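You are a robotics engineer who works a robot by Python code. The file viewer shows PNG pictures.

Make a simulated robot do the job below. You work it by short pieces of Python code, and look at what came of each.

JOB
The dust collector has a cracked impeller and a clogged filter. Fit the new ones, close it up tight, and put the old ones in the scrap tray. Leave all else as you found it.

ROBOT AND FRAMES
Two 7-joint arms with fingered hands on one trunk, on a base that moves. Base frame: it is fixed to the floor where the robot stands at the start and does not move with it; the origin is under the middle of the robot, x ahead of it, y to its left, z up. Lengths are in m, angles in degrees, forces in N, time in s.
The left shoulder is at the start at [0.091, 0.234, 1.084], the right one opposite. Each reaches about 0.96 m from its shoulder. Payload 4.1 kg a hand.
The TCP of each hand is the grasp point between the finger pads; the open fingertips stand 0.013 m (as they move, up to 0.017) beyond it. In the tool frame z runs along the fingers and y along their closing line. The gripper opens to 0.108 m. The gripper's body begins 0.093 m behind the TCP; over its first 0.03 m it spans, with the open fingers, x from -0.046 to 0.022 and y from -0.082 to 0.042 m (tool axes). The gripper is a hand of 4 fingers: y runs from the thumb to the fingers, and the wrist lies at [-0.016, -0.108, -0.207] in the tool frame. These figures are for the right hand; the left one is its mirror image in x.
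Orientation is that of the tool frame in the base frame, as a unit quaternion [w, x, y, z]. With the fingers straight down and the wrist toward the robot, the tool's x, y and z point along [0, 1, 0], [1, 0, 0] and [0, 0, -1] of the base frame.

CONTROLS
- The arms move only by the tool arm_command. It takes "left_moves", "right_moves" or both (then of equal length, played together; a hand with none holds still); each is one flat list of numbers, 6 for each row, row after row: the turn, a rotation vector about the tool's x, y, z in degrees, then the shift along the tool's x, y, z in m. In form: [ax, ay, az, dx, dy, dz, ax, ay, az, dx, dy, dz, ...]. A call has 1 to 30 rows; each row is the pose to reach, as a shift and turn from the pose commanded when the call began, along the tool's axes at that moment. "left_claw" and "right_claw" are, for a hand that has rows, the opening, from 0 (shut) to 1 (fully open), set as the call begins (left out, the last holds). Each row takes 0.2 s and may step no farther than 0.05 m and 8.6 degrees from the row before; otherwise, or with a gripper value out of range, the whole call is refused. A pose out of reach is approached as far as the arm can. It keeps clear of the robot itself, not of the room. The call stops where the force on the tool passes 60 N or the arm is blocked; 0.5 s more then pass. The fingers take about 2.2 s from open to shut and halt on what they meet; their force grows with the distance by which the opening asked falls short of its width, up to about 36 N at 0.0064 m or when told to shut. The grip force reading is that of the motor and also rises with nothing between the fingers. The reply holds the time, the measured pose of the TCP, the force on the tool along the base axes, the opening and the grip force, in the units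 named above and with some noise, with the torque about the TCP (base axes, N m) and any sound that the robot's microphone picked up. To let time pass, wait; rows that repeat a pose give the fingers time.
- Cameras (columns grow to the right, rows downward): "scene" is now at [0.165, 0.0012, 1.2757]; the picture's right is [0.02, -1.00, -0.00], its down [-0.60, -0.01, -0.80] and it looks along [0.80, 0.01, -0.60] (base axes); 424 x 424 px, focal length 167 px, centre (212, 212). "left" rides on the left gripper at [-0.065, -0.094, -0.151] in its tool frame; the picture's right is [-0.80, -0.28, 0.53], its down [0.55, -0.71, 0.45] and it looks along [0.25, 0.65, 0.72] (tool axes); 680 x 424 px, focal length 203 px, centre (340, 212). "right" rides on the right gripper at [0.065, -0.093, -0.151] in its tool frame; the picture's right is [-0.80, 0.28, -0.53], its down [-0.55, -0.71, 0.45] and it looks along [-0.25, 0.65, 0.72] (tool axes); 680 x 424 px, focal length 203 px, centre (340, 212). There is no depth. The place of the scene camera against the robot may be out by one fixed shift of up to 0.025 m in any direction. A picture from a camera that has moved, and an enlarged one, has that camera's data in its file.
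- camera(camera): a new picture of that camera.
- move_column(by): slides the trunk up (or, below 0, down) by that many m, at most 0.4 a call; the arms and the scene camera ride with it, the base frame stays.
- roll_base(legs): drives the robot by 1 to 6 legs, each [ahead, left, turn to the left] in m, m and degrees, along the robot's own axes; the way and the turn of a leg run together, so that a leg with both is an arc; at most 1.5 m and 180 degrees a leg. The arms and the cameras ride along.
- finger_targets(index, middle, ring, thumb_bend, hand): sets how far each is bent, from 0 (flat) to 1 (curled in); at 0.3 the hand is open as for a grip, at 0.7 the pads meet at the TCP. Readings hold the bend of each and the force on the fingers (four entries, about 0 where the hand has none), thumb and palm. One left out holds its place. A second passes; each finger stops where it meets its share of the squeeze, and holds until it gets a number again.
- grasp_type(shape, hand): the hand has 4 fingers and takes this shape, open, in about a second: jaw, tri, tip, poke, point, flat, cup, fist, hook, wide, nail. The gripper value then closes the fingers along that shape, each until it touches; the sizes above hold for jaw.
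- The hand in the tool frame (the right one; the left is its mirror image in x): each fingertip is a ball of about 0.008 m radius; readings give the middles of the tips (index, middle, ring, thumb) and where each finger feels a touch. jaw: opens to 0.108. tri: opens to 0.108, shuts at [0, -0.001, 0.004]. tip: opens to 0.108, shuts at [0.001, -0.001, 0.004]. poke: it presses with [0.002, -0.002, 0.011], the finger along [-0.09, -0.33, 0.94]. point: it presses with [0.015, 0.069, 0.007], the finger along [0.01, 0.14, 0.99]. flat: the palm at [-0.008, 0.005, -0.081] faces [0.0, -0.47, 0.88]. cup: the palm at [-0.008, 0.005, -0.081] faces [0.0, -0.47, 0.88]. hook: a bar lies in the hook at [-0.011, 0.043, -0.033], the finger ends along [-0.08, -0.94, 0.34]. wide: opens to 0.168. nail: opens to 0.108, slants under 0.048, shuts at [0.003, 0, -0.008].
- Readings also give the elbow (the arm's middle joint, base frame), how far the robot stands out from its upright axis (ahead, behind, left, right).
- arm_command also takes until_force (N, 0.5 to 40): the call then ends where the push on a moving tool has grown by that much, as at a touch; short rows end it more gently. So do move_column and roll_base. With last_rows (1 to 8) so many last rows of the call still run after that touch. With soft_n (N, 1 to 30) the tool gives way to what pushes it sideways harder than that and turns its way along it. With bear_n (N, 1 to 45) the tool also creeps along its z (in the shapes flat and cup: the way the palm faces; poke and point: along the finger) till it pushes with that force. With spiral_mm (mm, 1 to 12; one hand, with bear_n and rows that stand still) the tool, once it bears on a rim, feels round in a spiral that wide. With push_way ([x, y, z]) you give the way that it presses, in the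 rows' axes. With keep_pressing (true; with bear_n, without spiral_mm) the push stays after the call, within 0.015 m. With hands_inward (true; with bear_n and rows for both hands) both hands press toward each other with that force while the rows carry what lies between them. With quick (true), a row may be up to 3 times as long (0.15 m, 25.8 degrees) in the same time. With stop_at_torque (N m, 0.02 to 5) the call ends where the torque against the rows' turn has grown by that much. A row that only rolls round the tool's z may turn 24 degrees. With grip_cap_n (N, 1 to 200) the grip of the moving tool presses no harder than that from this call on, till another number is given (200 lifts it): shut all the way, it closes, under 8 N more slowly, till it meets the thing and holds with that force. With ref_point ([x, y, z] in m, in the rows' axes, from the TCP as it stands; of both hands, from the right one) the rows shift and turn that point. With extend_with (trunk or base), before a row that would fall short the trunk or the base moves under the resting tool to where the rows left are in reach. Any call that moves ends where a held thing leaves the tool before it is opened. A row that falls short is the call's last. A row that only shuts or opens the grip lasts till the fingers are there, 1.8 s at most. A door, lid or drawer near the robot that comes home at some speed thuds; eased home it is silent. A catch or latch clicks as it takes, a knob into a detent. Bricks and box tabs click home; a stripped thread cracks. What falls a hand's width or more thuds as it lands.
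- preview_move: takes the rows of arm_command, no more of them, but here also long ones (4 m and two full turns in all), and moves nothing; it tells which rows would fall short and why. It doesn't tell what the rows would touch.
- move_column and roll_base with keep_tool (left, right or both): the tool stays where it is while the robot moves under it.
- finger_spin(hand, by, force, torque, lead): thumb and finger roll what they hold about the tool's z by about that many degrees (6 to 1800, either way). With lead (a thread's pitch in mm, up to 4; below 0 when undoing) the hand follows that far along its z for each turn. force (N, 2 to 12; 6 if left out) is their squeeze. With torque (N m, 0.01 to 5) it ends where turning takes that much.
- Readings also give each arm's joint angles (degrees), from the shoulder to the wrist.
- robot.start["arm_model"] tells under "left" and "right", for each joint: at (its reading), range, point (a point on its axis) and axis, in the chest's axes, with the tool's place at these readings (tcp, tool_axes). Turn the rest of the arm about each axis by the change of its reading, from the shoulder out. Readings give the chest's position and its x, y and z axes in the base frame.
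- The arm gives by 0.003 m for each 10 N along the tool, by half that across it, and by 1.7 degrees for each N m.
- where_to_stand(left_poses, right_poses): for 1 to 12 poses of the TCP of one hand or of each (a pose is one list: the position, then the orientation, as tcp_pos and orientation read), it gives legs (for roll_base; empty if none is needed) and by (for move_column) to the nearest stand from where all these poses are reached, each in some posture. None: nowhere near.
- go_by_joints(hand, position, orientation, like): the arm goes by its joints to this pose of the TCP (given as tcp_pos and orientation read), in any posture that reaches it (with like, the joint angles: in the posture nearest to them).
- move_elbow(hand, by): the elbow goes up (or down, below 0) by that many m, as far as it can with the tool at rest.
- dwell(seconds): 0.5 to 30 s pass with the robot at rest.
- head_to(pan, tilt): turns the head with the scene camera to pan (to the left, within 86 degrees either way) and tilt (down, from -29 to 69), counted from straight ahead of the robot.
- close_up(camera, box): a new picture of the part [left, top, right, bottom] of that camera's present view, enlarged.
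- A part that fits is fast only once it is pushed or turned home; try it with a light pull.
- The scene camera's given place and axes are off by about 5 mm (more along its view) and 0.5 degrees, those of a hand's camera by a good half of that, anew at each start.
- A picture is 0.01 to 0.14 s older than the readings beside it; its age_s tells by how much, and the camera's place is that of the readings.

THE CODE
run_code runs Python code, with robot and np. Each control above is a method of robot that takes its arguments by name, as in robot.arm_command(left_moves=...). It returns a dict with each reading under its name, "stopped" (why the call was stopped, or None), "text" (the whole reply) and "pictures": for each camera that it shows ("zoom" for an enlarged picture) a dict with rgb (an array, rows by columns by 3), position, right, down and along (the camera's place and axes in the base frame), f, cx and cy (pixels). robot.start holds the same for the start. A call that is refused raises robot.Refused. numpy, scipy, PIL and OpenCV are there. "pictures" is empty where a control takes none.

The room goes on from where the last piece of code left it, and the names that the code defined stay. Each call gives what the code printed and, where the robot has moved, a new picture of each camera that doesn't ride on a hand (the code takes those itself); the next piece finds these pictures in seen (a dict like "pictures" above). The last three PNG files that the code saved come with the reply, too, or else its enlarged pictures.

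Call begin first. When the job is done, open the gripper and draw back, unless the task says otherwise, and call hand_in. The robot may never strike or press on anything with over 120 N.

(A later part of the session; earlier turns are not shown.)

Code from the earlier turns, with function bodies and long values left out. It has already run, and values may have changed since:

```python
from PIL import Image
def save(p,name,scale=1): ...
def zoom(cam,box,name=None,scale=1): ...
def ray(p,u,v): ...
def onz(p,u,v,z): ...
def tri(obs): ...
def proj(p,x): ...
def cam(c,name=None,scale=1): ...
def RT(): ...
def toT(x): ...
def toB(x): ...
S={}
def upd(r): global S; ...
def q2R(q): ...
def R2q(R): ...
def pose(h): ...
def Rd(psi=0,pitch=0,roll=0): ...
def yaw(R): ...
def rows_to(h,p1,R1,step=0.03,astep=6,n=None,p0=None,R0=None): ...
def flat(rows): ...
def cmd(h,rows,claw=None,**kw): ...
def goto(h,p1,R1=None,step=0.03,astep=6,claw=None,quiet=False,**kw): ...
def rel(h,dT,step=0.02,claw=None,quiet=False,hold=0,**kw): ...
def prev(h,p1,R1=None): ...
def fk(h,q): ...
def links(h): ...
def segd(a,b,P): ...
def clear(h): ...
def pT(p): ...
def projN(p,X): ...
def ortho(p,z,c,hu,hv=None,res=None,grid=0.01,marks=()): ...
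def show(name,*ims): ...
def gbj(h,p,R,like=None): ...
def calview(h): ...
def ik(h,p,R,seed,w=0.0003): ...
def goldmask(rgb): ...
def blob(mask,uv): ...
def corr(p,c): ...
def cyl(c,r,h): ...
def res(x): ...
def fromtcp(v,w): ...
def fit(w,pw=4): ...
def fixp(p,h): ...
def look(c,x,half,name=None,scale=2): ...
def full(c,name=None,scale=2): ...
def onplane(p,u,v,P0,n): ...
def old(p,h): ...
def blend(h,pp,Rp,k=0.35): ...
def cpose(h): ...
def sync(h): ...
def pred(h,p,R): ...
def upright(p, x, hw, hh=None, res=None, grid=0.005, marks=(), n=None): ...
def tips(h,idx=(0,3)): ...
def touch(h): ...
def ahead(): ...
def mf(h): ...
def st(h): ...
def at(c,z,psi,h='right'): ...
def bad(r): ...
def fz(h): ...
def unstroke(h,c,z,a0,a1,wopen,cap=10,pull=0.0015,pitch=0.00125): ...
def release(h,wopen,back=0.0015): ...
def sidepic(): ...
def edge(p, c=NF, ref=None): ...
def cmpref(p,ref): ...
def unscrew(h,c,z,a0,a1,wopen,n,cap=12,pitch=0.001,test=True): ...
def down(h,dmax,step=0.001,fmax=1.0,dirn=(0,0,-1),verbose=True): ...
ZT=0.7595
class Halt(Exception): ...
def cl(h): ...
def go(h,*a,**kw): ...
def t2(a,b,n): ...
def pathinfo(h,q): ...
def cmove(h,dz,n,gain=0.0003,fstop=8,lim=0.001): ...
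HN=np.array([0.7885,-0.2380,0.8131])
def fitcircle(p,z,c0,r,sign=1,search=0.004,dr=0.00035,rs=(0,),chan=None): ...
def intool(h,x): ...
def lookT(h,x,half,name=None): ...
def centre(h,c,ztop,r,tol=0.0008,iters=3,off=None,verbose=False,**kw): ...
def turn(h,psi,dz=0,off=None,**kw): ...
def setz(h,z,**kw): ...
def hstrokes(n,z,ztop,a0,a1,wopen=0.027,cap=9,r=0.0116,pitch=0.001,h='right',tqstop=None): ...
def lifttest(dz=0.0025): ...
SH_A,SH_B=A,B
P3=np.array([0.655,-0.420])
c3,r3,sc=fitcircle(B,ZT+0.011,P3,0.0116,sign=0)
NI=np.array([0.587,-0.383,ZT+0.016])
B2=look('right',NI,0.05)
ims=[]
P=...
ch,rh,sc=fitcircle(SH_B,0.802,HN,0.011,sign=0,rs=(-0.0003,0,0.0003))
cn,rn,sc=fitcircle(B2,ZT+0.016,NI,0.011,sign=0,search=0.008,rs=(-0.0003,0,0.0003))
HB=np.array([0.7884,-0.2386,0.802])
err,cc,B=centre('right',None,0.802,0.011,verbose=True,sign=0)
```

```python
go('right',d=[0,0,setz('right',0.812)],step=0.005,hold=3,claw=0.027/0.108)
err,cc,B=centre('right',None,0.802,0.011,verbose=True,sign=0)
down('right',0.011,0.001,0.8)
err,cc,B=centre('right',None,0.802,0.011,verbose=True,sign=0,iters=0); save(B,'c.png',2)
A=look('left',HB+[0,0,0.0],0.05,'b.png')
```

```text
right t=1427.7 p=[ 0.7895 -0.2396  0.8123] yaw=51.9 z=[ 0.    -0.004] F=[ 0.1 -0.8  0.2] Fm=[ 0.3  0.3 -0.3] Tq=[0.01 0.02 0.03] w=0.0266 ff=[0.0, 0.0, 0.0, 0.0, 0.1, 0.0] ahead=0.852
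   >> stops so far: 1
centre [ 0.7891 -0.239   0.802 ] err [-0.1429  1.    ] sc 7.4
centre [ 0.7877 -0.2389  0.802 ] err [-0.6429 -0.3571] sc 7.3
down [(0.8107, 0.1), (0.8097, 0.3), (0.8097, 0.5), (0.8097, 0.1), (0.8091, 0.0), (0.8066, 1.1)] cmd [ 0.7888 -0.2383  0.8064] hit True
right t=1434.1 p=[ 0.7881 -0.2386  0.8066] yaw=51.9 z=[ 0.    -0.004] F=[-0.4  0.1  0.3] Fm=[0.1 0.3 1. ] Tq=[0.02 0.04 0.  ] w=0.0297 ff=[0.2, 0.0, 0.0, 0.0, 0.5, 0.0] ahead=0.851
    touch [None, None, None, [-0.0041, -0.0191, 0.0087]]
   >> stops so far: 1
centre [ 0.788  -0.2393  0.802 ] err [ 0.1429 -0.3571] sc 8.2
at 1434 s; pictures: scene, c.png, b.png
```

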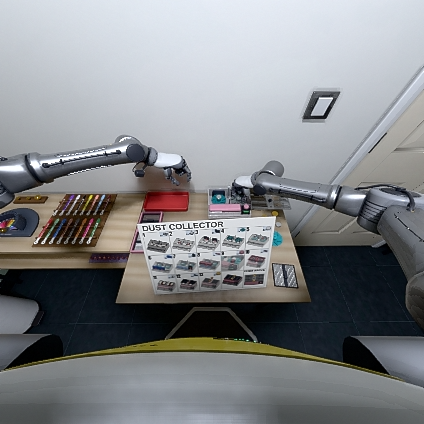

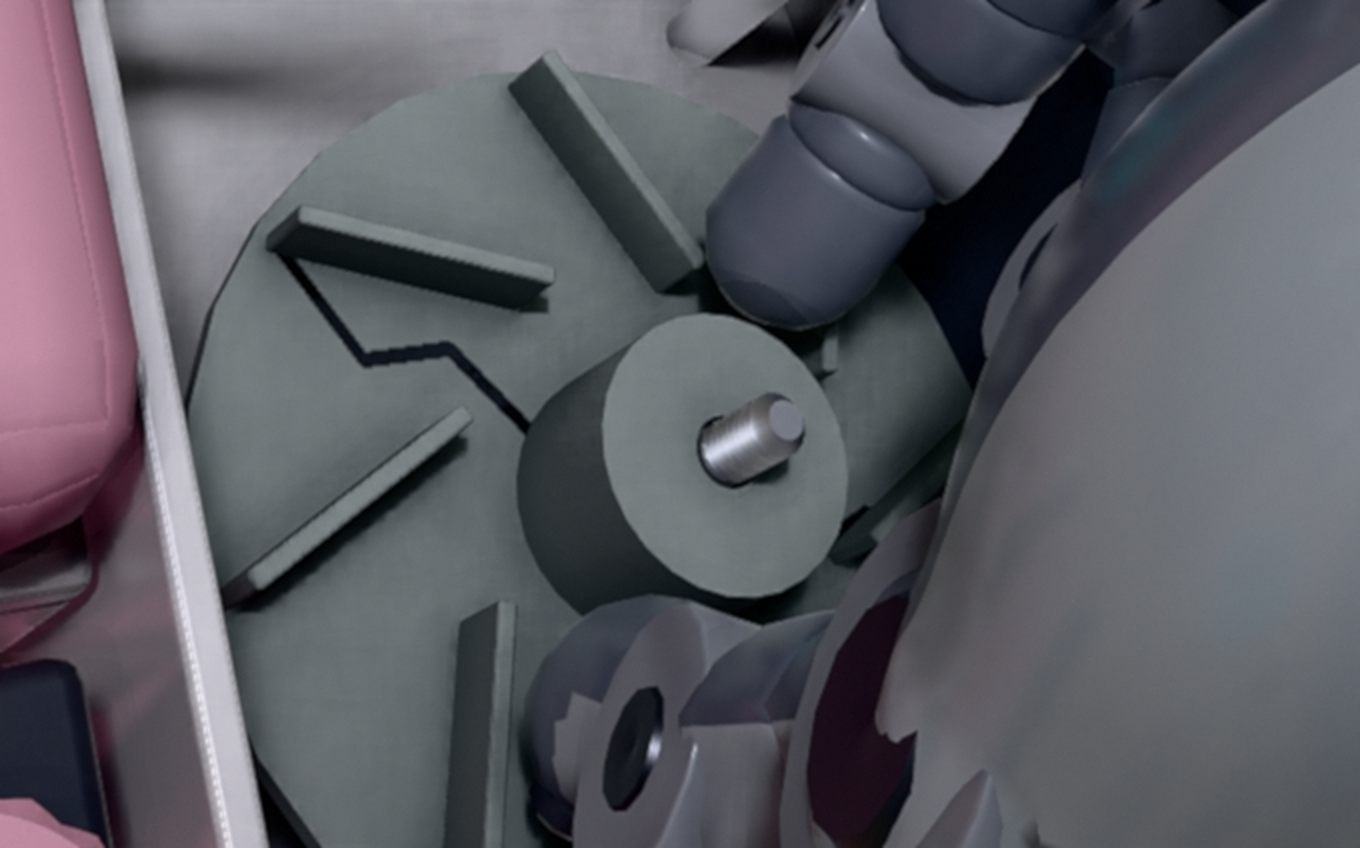

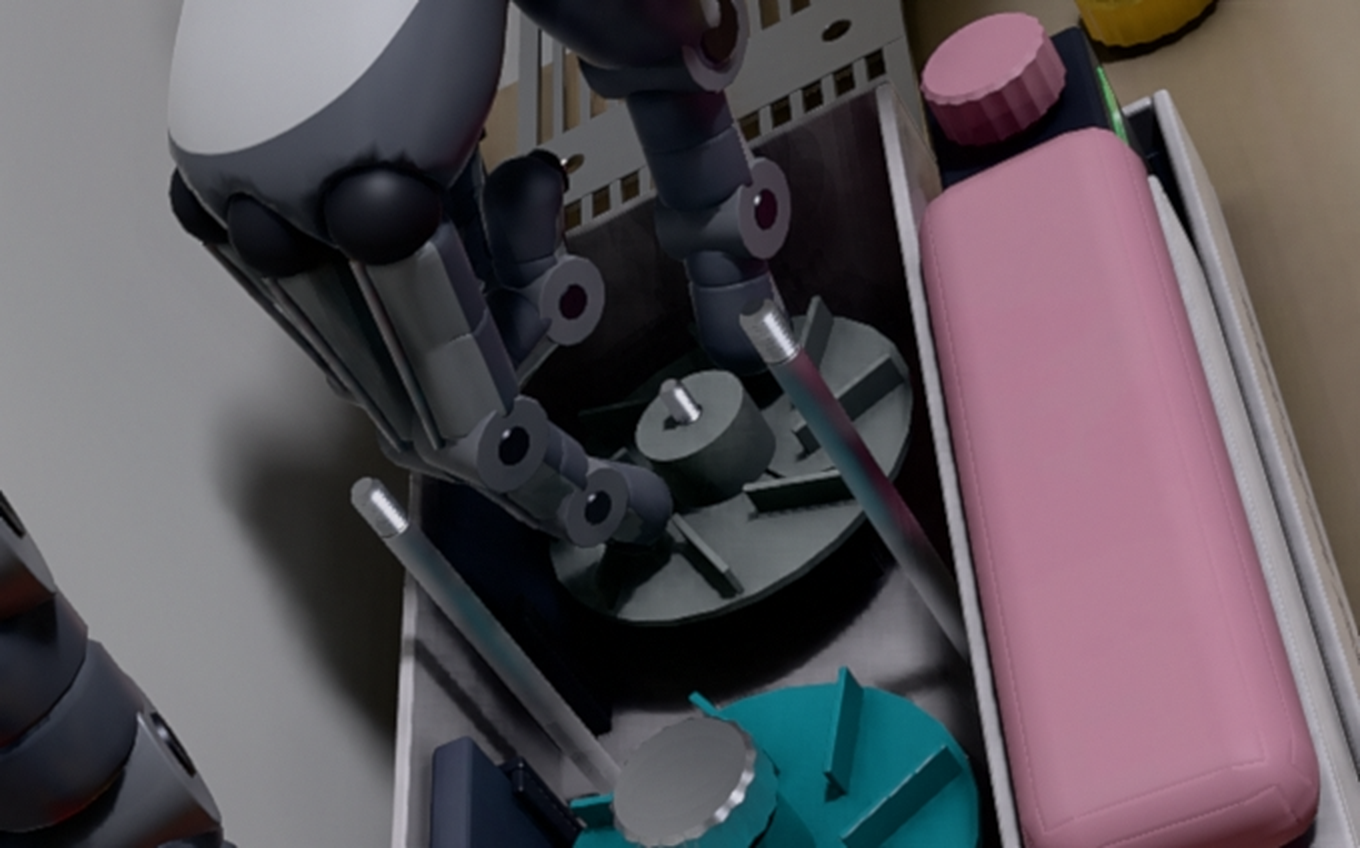

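```python
turn('right',48,astep=2,hold=3); st('right')
down('right',0.003,0.0008,1.0)
go('right',claw=0,hold=4,grip_cap_n=7,k=0); print(S['right_fingertips'])
err,cc,B=centre('right',None,0.802,0.011,verbose=True,sign=0,iters=0); save(B,'c.png',2)
```

```text
right t=1436.0 p=[ 0.7882 -0.2389  0.8067] yaw=48.3 z=[0.    0.004] F=[-0.2 -1.   0.8] Fm=[-0.1 -0.   0.6] Tq=[ 0.01  0.02 -0.01] w=0.0288 ff=[0.5, 0.1, 0.0, 0.1, 0.0, 0.1] ahead=0.851
    touch [[-0.002, 0.0216, 0.009], None, None, None]
   >> stops so far: 1
   >> stopped in row 5 (right hand): the held thing left the tool; the commanded pose is now the measured one
right t=1436.0 p=[ 0.7882 -0.2389  0.8067] yaw=48.3 z=[0.    0.004] F=[-0.2 -1.   0.8] Fm=[-0.1 -0.   0.6] Tq=[ 0.01  0.02 -0.01] w=0.0288 ff=[0.5, 0.1, 0.0, 0.1, 0.0, 0.1] ahead=0.851
    touch [[-0.002, 0.0216, 0.009], None, None, None]
   >> stops so far: 1
   >> stopped in row 5 (right hand): the held thing left the tool; the commanded pose is now the measured one
down [(0.8063, 0.6), (0.8062, 1.9)] cmd [ 0.7882 -0.2389  0.8051] hit True
right t=1438.9 p=[ 0.7881 -0.2387  0.8062] yaw=48.3 z=[0.    0.004] F=[ 0.1 -0.1  2.9] Fm=[-0.4 -0.2  2.4] Tq=[-0.03  0.02  0.01] w=0.024 ff=[2.2, 0.0, 0.0, 0.0, 1.8, 0.0] ahead=0.851
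    touch [[-0.0013, 0.0221, 0.0082], None, None, [0.0004, -0.0207, 0.0093]]
   >> stops so far: 1
right t=1440.4 p=[ 0.7893 -0.2386  0.8058] yaw=48.3 z=[0.    0.004] F=[-0.   1.   0.5] Fm=[0.2 0.1 2.2] Tq=[-0.    0.02 -0.01] w=0.0151 ff=[4.2, 0.1, 0.1, 0.0, 5.5, 0.0] ahead=0.851
    touch [[-0.0002, 0.0106, 0.005], None, None, [-0.0014, -0.0146, 0.0058]]
   >> stops so far: 1
[[0.0003, 0.0139, 0.0036], [-0.0092, -0.0043, -0.0583], [-0.0274, -0.0068, -0.0669], [-0.0006, -0.0177, 0.0027]]
centre [ 0.7889 -0.2395  0.802 ] err [-0.  -0.5] sc 4.8
at 1440 s; pictures: scene, c.png
```

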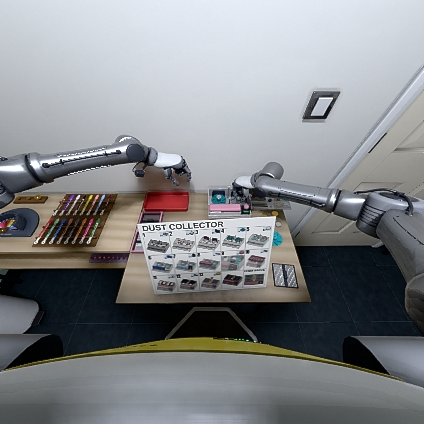

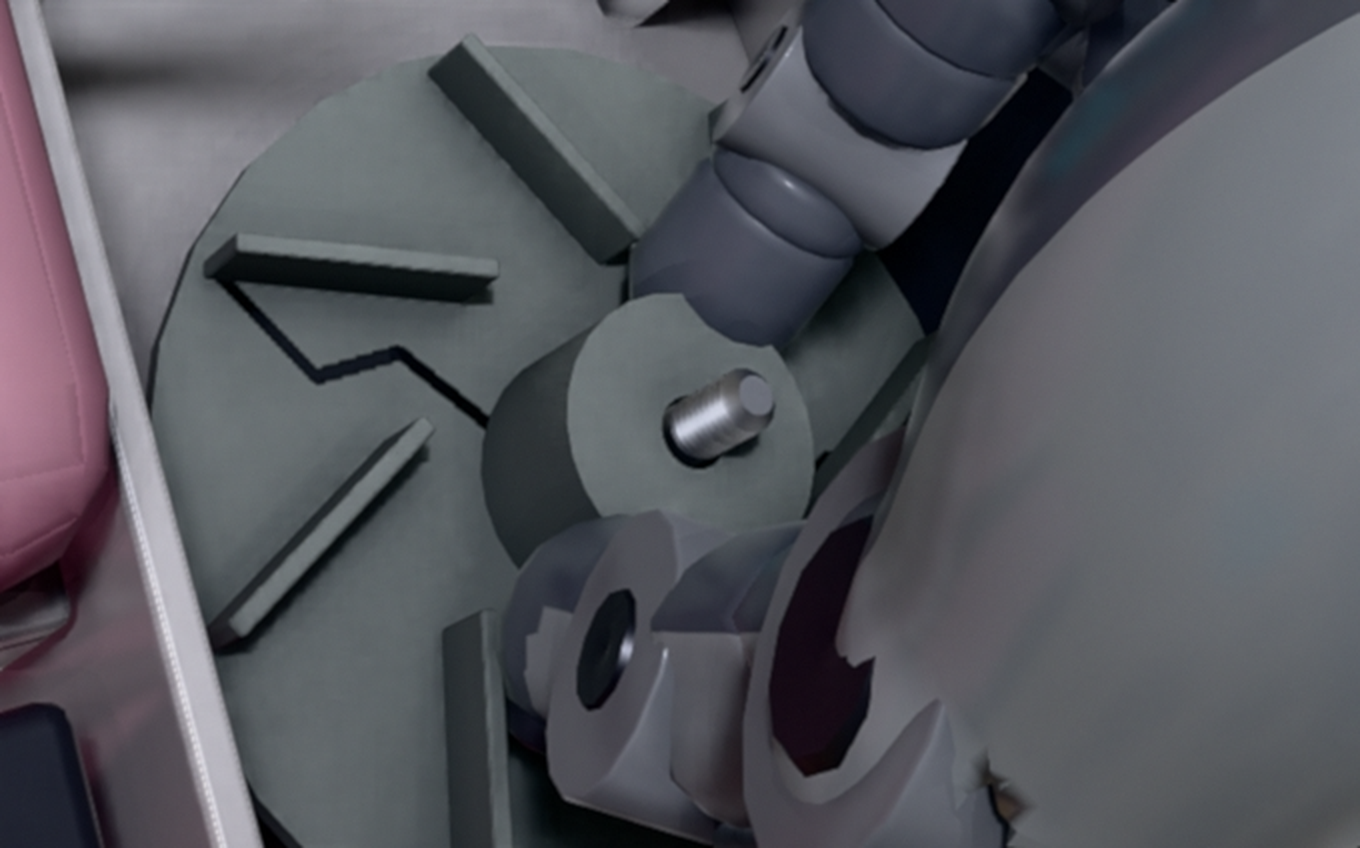

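```python
ims=[]
for i in range(4):
    go('right',d=[0,0,0.002],hold=3,k=0,quiet=True); print(pose('right')[0],mf('right').round(1),S['right_finger forces'],touch('right'))
    ims.append(look('right',HB,0.025)['rgb'][:,170:510])
show('a.png',*ims); A=look('left',HB+[0,0,0.0],0.05,'b.png')
```

```text
[ 0.7893 -0.2391  0.8068] [ 0.1  0.1 -0.2] [3.1, 0.1, 0.1, 0.0, 3.2, 0.0] [[0.0003, 0.009, 0.0053], None, None, [-0.0001, -0.0118, 0.0029]]
[ 0.7888 -0.2394  0.8092] [ 0.1  0.5 -0.1] [3.0, 0.0, 0.0, 0.0, 3.1, 0.1] [[0.0009, 0.0095, 0.0047], None, None, [0.0, -0.0126, 0.0034]]
[ 0.7896 -0.2391  0.8123] [-0.1 -0.2 -0.5] [2.8, 0.0, 0.0, 0.1, 3.1, 0.1] [[0.0012, 0.0091, 0.0052], None, None, [-0.0001, -0.0115, 0.0042]]
[ 0.7884 -0.2377  0.8141] [-0.   0.1 -0.3] [3.0, 0.0, 0.0, 0.0, 3.0, 0.0] [[0.001, 0.0098, 0.0042], None, None, [0.0004, -0.0122, 0.0036]]
at 1444 s; pictures: scene, a.png, b.png
```

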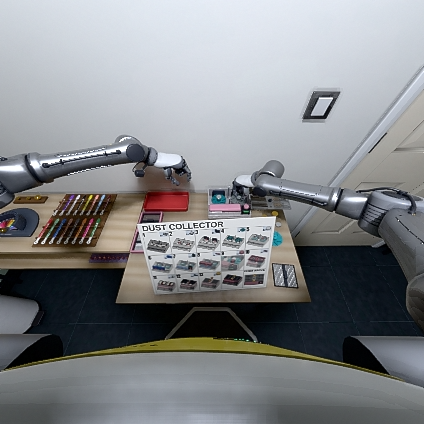

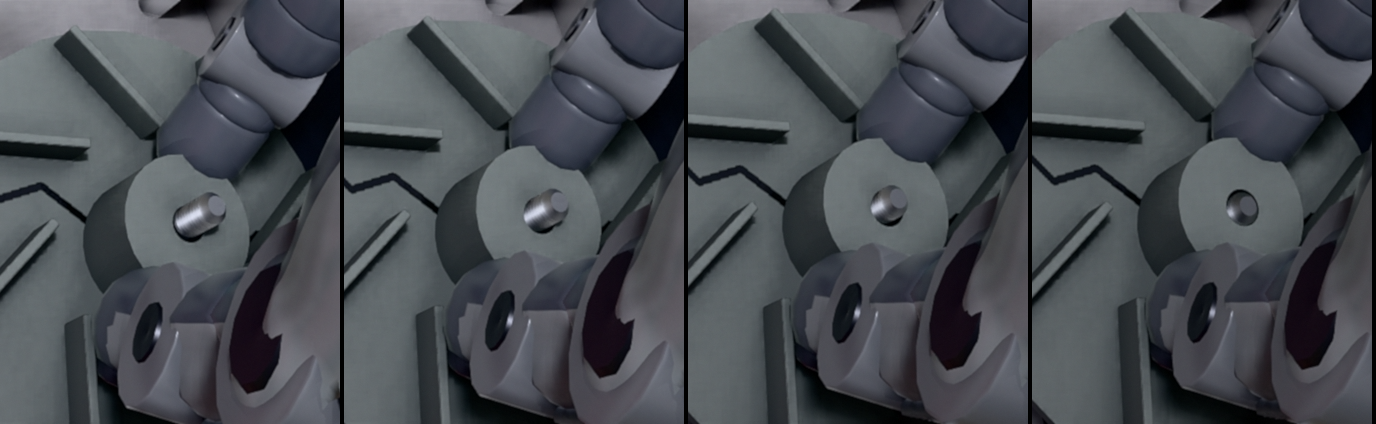

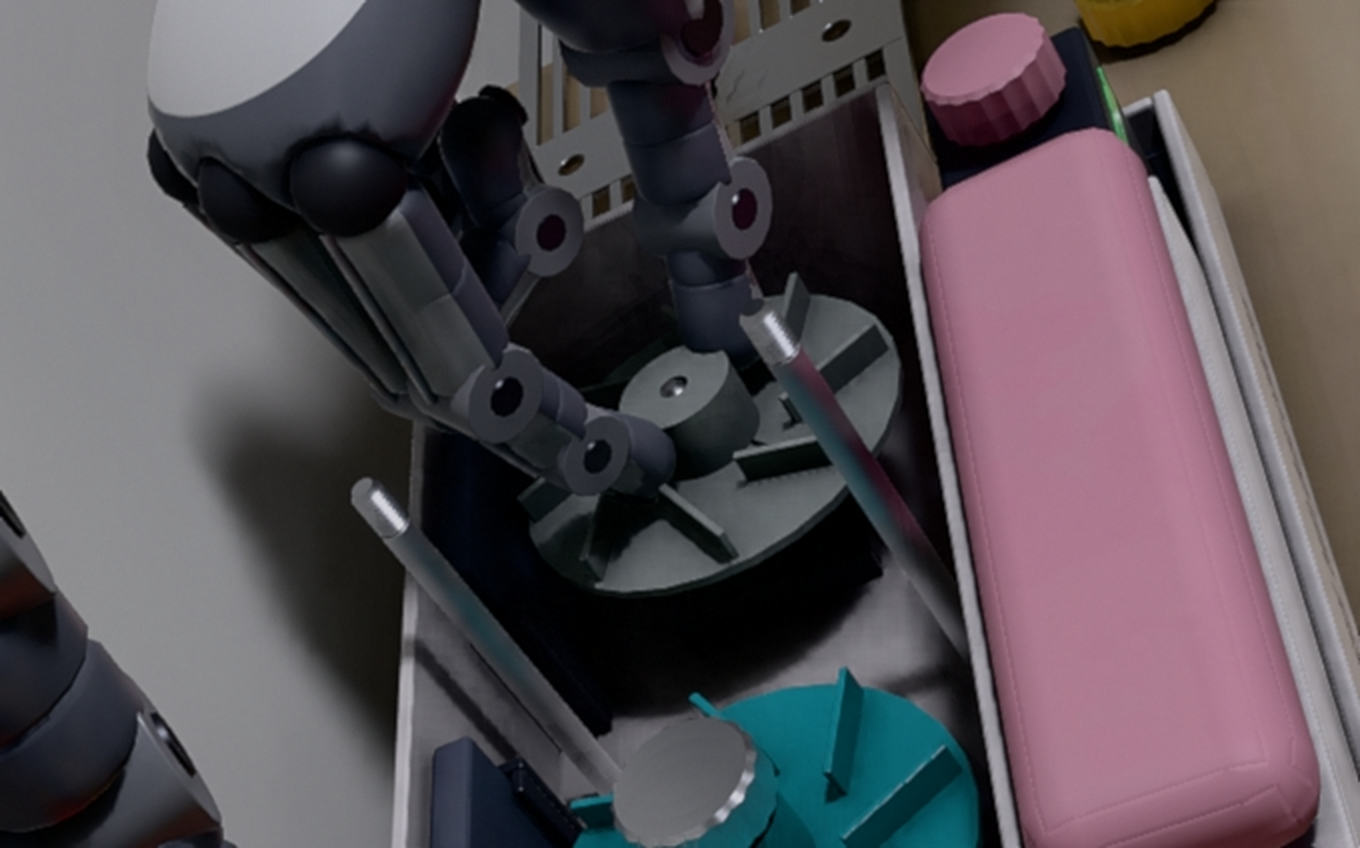

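```python
ims=[]
for i in range(6):
    go('right',d=[0,0,0.003],step=0.0015,hold=4,k=0,quiet=True); print(pose('right')[0],mf('right').round(1),S['right_finger forces'],touch('right'))
    ims.append(look('left',HB,0.025)['rgb'][60:380,200:520])
    if mf('right')[2]<-1.0: break
while len(ims)<6: ims.append(ims[0]*0)
Image.fromarray(np.vstack([np.hstack(ims[:3]),np.hstack(ims[3:])])).save('a.png'); A=look('left',HB+[0,0,0.0],0.05,'b.png')
```

```text
[ 0.789  -0.2388  0.8159] [ 0.2 -0.3 -0. ] [2.9, 0.0, 0.1, 0.1, 3.0, 0.1] [[0.0012, 0.0091, 0.0053], None, None, [0.0, -0.0122, 0.0032]]
[ 0.7885 -0.2389  0.8198] [-0.2  0.3 -0. ] [2.6, 0.0, 0.0, 0.0, 2.6, 0.0] [[-0.0002, 0.0073, 0.0042], None, None, [-0.0007, -0.0124, 0.0055]]
[ 0.7888 -0.2387  0.8217] [-0.2  0.1 -0.1] [2.6, 0.0, 0.0, 0.0, 2.5, 0.0] [[0.0001, 0.0075, 0.0041], None, None, [-0.0007, -0.0119, 0.0053]]
[ 0.788  -0.2389  0.8255] [ 0.1  0.  -0.4] [2.5, 0.0, 0.0, 0.0, 2.5, 0.0] [[-0.0005, 0.0087, 0.0038], None, None, [-0.0009, -0.0119, 0.0053]]
[ 0.7887 -0.2382  0.8275] [ 0.2 -0.4  0.2] [2.5, 0.0, 0.0, 0.0, 2.5, 0.0] [[-0.0006, 0.0083, 0.0038], None, None, [-0.0006, -0.0127, 0.005]]
[ 0.7892 -0.2384  0.8311] [-0.1 -0.1  0. ] [2.8, 0.1, 0.1, 0.1, 2.7, 0.1] [[0.0001, 0.0089, 0.0044], None, None, [-0.0027, -0.0149, 0.0068]]
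at 1453 s; pictures: scene, a.png, b.png
```

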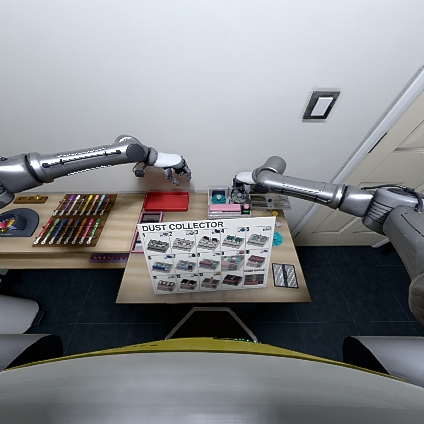

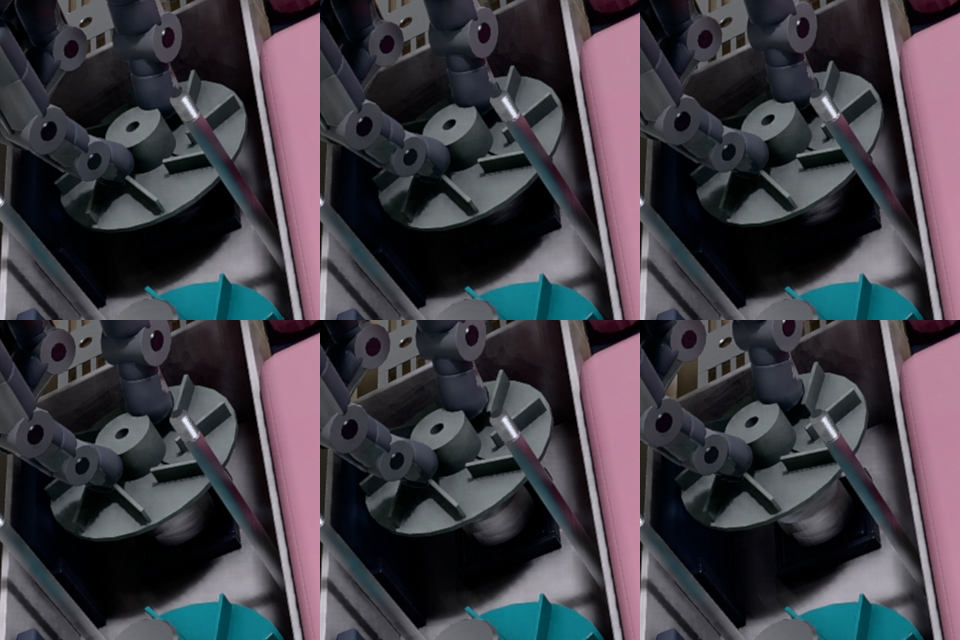

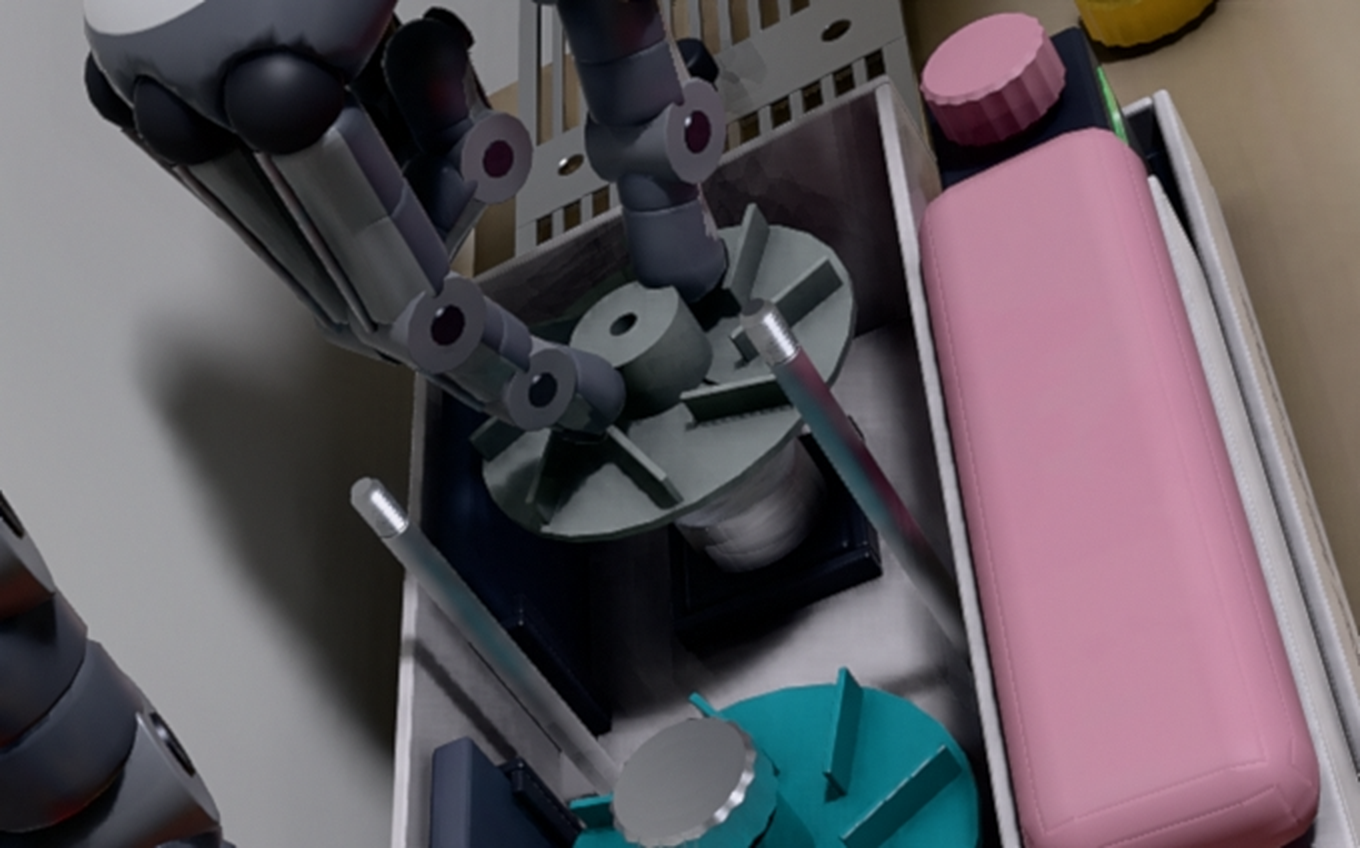

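```python
PO=np.array([0.638,-0.313])
go('right',d=[0,0,0.04],step=0.005,hold=1,k=0)
go('right',*at([0.73,-0.32],0.875,50),step=0.01); 
M_A=look('left',HB,0.05,'b.png')
go('right',*at(PO,0.85,55),step=0.01); clear('right')
go('right',*at(PO,0.795,55),step=0.008,hold=2); clear('right')
B=look('right',np.r_[PO,0.77],0.08,'c.png')
```

```text
right t=1455.3 p=[ 0.7902 -0.2373  0.8721] yaw=48.2 z=[-0.001  0.003] F=[-0.7  0.5  0.3] Fm=[-0.7  0.5  0.3] Tq=[-0.   -0.01  0.  ] w=0.017 ff=[2.7, 0.1, 0.0, 0.0, 2.7, 0.0] ahead=0.851
    touch [[0.0002, 0.0089, 0.0039], None, None, [-0.0034, -0.0148, 0.0073]]
   >> stops so far: 1
right t=1458.0 p=[ 0.73   -0.3198  0.8752] yaw=49.7 z=[-0.004  0.002] F=[ 0.9 -0.1  0. ] Fm=[ 0.9 -0.1  0. ] Tq=[ 0.   -0.02  0.  ] w=0.0158 ff=[2.6, 0.0, 0.0, 0.0, 2.4, 0.0] ahead=0.810
    touch [[-0.0007, 0.0077, 0.0044], None, None, [-0.0023, -0.014, 0.0061]]
   >> stops so far: 1
right t=1460.7 p=[ 0.6387 -0.3116  0.8492] yaw=55.0 z=[0.003 0.001] F=[ 0.6 -1.1 -0.3] Fm=[ 0.6 -1.1 -0.3] Tq=[ 0.   -0.02 -0.01] w=0.0157 ff=[2.4, 0.1, 0.0, 0.1, 2.4, 0.0] ahead=0.810
    touch [[-0.0001, 0.0083, 0.0037], None, None, [-0.0017, -0.0129, 0.0055]]
   >> stops so far: 1
right q [38.0, 64.4, -68.6, 118.1, 50.6, -36.5, 13.4] elb [ 0.36 -0.65  1.16] wr [ 0.59 -0.41  1.06] board d: upper 0.38 fore 0.13 hand 0.11
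right t=1463.0 p=[ 0.639  -0.3127  0.7957] yaw=55.0 z=[0.003 0.001] F=[ 2.2  0.4 -0.6] Fm=[-0.1  0.1 -0.2] Tq=[-0.02  0.   -0.02] w=0.0157 ff=[2.3, 0.0, 0.0, 0.0, 2.4, 0.1] ahead=0.810
    touch [[-0.0005, 0.0072, 0.004], None, None, [-0.0027, -0.0128, 0.006]]
   >> stops so far: 1
right q [34.7, 60.1, -69.9, 111.5, 47.8, -33.0, 10.8] elb [ 0.36 -0.63  1.13] wr [ 0.59 -0.41  1.01] board d: upper 0.36 fore 0.13 hand 0.13
at 1463 s; pictures: scene, b.png, c.png
```

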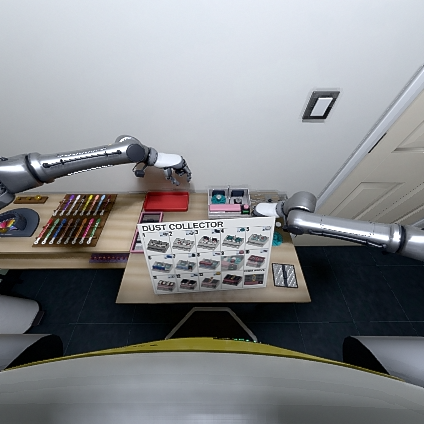

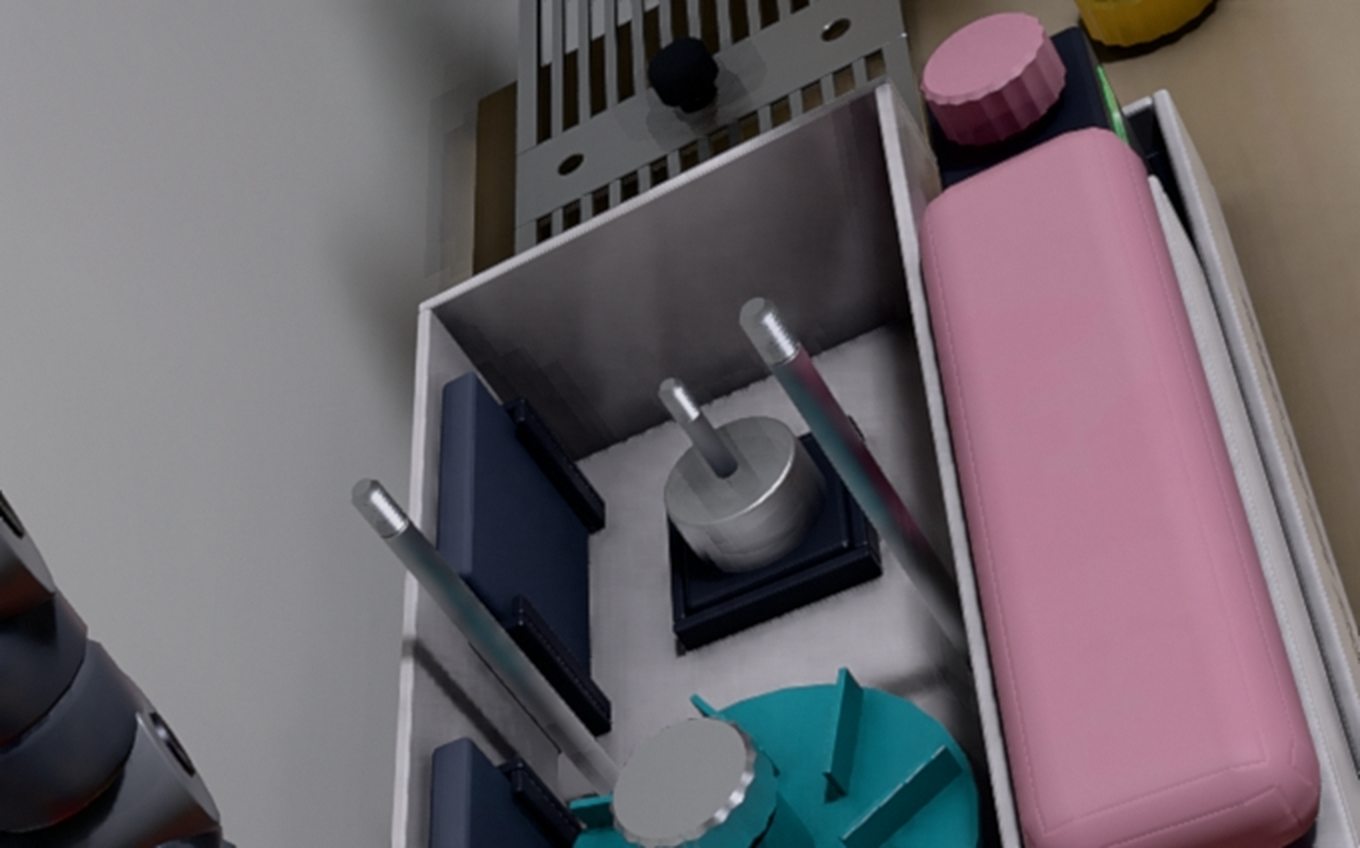

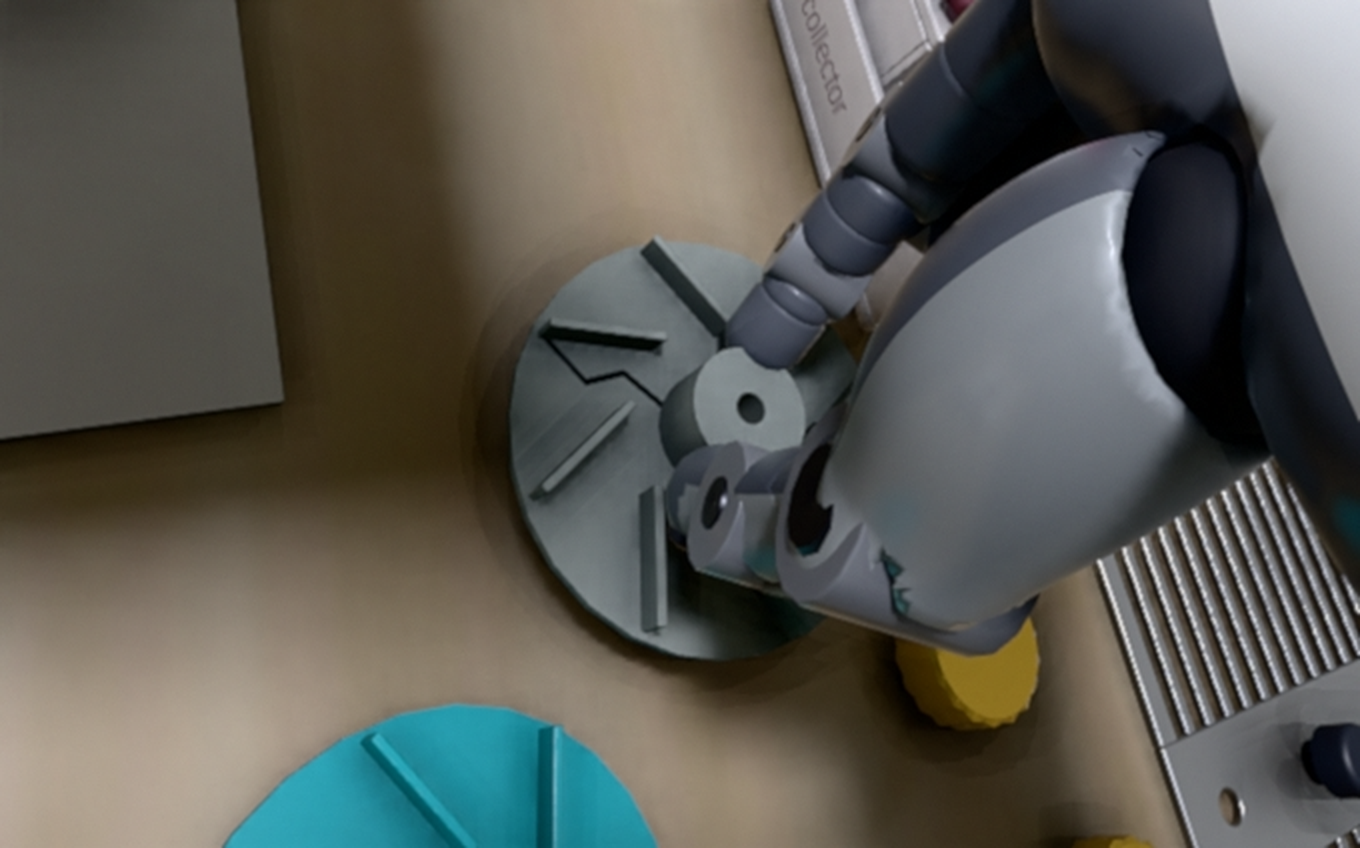

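```python
go('right',*at(PO,0.785,55),step=0.004,hold=2,quiet=True)
down('right',0.012,0.001,0.8)
go('right',d=[0,0,0.001],claw=0.03/0.108,hold=3,k=0)
go('right',d=[0,0,0.03],step=0.008,hold=2,quiet=True)
B=look('right',np.r_[PO,0.77],0.08,'c.png'); OLD_B=B
co,_,sc=fitcircle(B,ZT+0.016,PO,0.011,sign=0); print(co,sc)
```

```text
down [(0.784, 0.2), (0.7828, 0.1), (0.7827, -0.0), (0.7827, 0.2), (0.7808, 0.3), (0.7792, 0.3), (0.7785, 0.6), (0.7781, 2.2)] cmd [ 0.6382 -0.3129  0.7769] hit True
right t=1474.6 p=[ 0.6386 -0.3125  0.7781] yaw=55.0 z=[0.003 0.001] F=[0.  0.2 1.3] Fm=[0.1 0.1 2. ] Tq=[-0.03  0.01 -0.01] w=0.0162 ff=[4.8, 0.1, 0.0, 0.0, 4.4, 0.1] ahead=0.810
    touch [[0.0002, 0.0086, 0.0043], None, None, [-0.0034, -0.0164, 0.0075]]
   >> stops so far: 1
right t=1475.9 p=[ 0.6376 -0.3134  0.7778] yaw=55.0 z=[0.003 0.001] F=[ 0.6 -0.1 -0.4] Fm=[0.  0.3 0.8] Tq=[0.02 0.04 0.01] w=0.0361 ff=[0.1, 0.1, 0.1, 0.0, 0.1, 0.0] ahead=0.810
   >> stops so far: 1
[ 0.6366 -0.3141  0.7755] 4.786791
at 1477 s; pictures: scene, c.png
```

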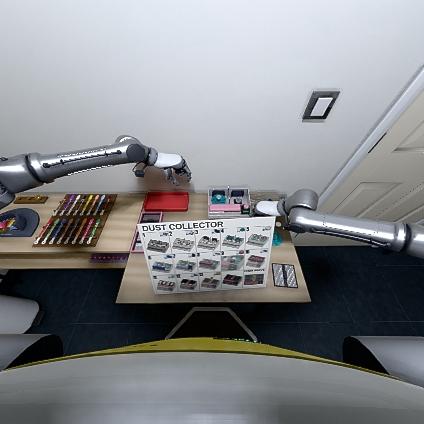

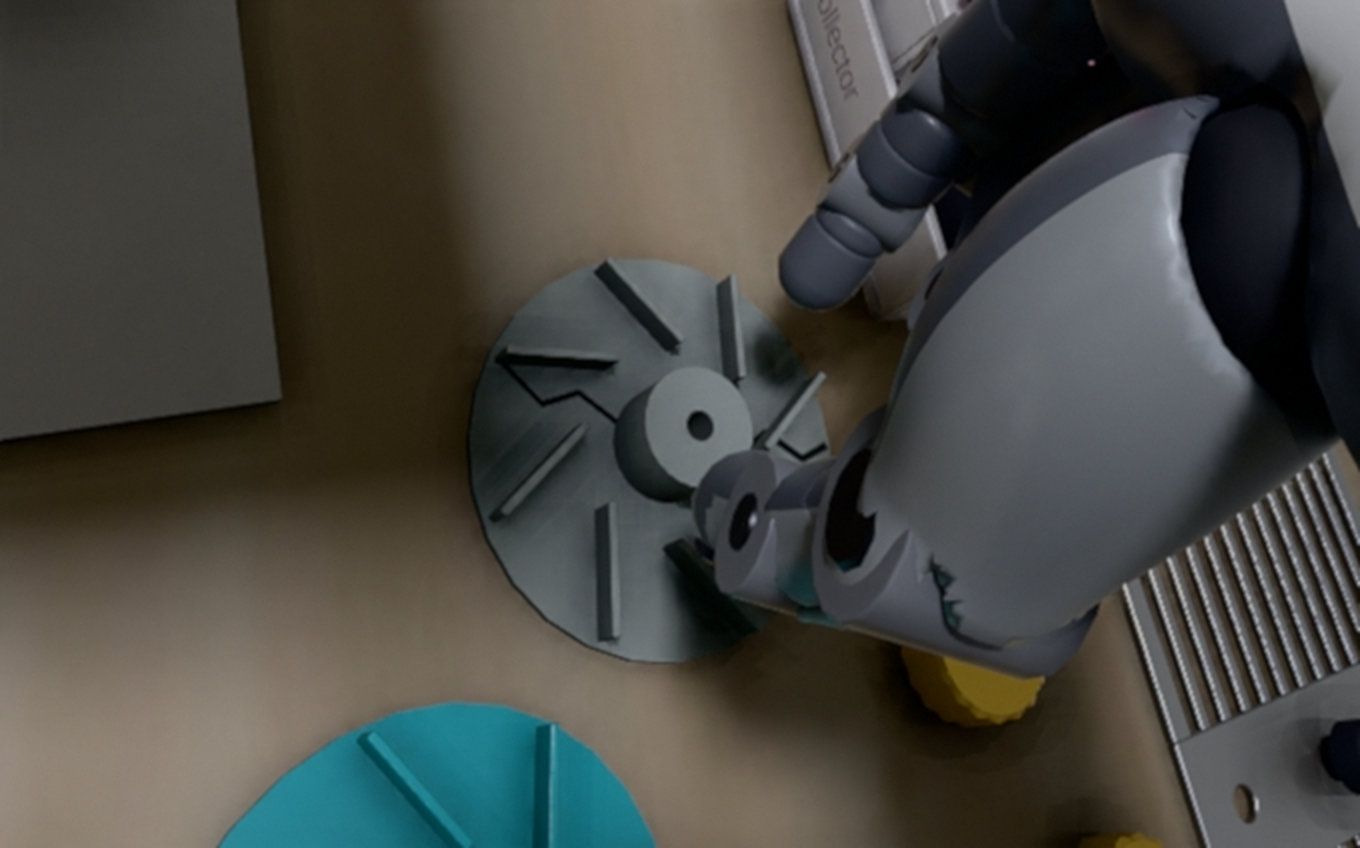

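```python
import time
st('right'); clear('right'); st('left'); clear('left')
sync('right')
go('right',d=[0,0,0.03],hold=1)
pred('right',*at(cn,0.81,60))
pred('right',*at(cn,0.778,60))
A=full('right','a.png')
Sx=full('scene','s.png')
```

```text
right t=1477.3 p=[ 0.6383 -0.3133  0.807 ] yaw=55.0 z=[0.004 0.   ] F=[-0.2  0.  -0.8] Fm=[-0.4 -0.2 -0.1] Tq=[ 0.03 -0.01  0.03] w=0.0304 ff=[0.1, 0.0, 0.0, 0.0, 0.0, 0.1] ahead=0.810
   >> stops so far: 1
right q [35.2, 61.2, -69.3, 113.3, 48.2, -34.0, 11.5] elb [ 0.36 -0.64  1.14] wr [ 0.59 -0.41  1.02] board d: upper 0.37 fore 0.13 hand 0.12
left t=1477.3 p=[0.7583 0.0163 0.9496] yaw=-72.0 z=[ 0.064 -0.201] F=[0.1 0.4 0.8] Fm=[-0.2 -0.1  0. ] Tq=[-0.01  0.01  0.  ] w=0.0323 ff=[0.0, 0.0, 0.1, 0.0, 0.0, 0.0] ahead=0.810
   >> stops so far: 1
left q [59.8, 54.9, -68.5, 100.3, 96.9, -34.8, -27.1] elb [0.47 0.39 1.21] wr [0.73 0.17 1.13] board d: upper 0.30 fore 0.22 hand 0.24
right t=1478.1 p=[ 0.6384 -0.3125  0.8383] yaw=55.0 z=[0.004 0.   ] F=[-0.1 -0.8  0.3] Fm=[-0.1 -0.8  0.3] Tq=[-0.03 -0.02  0.01] w=0.0305 ff=[0.0, 0.1, 0.1, 0.0, 0.0, 0.1] ahead=0.810
   >> stops so far: 1
pred right [ 35.  73. -75. 117.  60. -24.  -3.] err 0.0000 elb [ 0.32 -0.68  1.19] wr [ 0.55 -0.49  1.02] board d: upper 0.41 fore 0.19 hand 0.17
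pred right [ 34.  70. -76. 113.  58. -22.  -4.] err 0.0000 elb [ 0.33 -0.67  1.17] wr [ 0.55 -0.49  0.99] board d: upper 0.40 fore 0.19 hand 0.18
at 1478 s; pictures: scene, a.png, s.png
```

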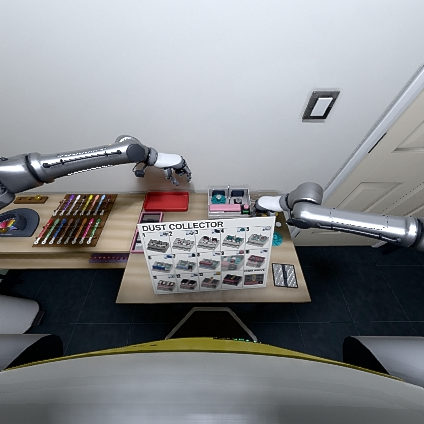

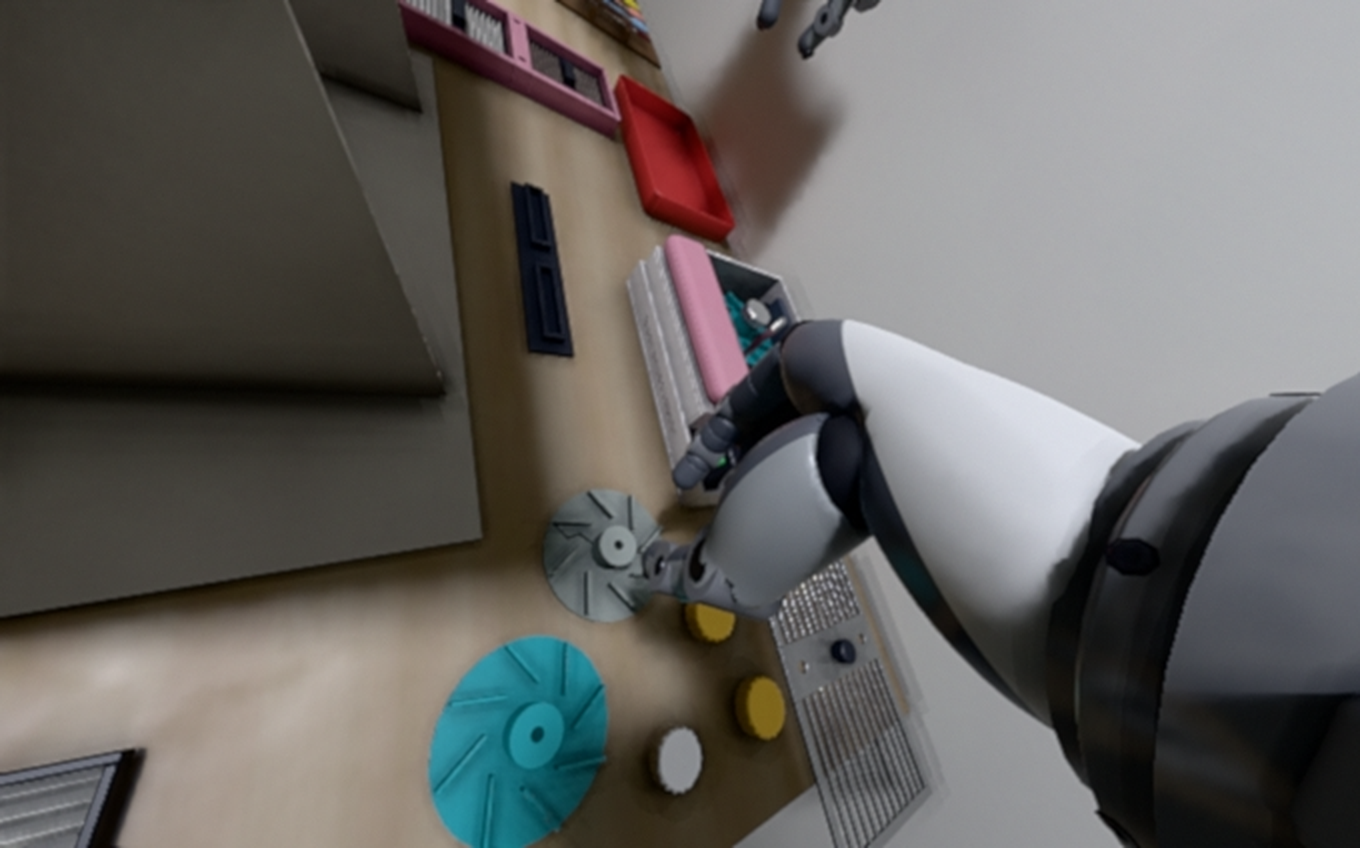

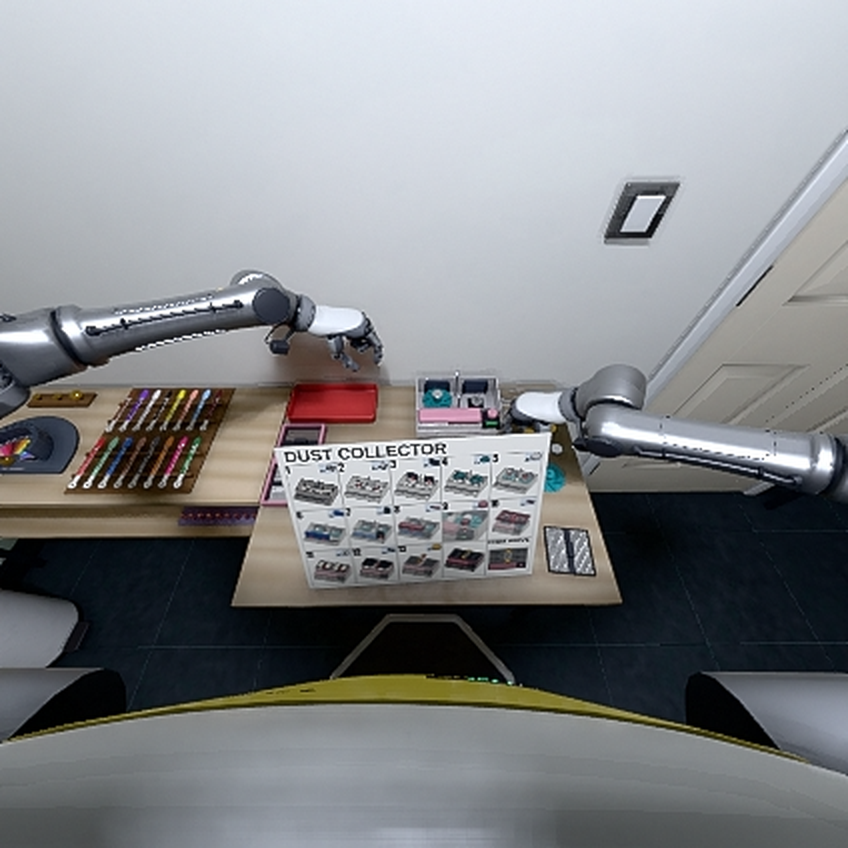

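```python
go('right',*at(cn,0.835,60),hold=2)
go('right',*at(cn,0.805,60),hold=3,claw=0.027/0.108)
B=lookT('right',np.r_[cn[:2],0.7755],0.045)
cc,rr,sc=fitcircle(B,0.7755,cn,0.011,sign=0,rs=(-0.0005,0,0.0005)); print(cc,rr,sc)
cb,rb,sb=fitcircle(B,0.7755,cc,0.0028,sign=-1,search=0.002,rs=(-0.0003,0,0.0003)); print(cb,rb,sb)
tp=tips('right'); print(tp)
show('b.png',ortho(B,0.7755,cn,0.04,marks=[np.r_[cc[:2],rr],np.r_[cb[:2],rb]]),ortho(B,0.7675,cn,0.04,marks=[np.r_[t[:2],0.008] for t in tp]))
```

```text
right t=1479.3 p=[ 0.5856 -0.385   0.8351] yaw=60.0 z=[-0.007 -0.001] F=[0.1 0.6 0.6] Fm=[-0.5 -0.2  0. ] Tq=[ 0.02 -0.    0.  ] w=0.0305 ff=[0.1, 0.0, 0.0, 0.1, 0.1, 0.0] ahead=0.811
   >> stops so far: 1
right t=1480.4 p=[ 0.5877 -0.3867  0.8045] yaw=60.1 z=[-0.004  0.002] F=[-0.   0.6  1. ] Fm=[ 0.2 -0.3 -0.1] Tq=[ 0.05 -0.    0.01] w=0.0277 ff=[0.0, 0.0, 0.1, 0.0, 0.0, 0.0] ahead=0.810
   >> stops so far: 1
[ 0.5851 -0.3875  0.7755] 0.011 4.709
[ 0.5852 -0.3875  0.7755] 0.0028 7.794731
[array([ 0.5983, -0.3682,  0.7998,  0.008 ]), array([ 0.5778, -0.4065,  0.8006,  0.008 ])]
at 1480 s; pictures: scene, b.png
```

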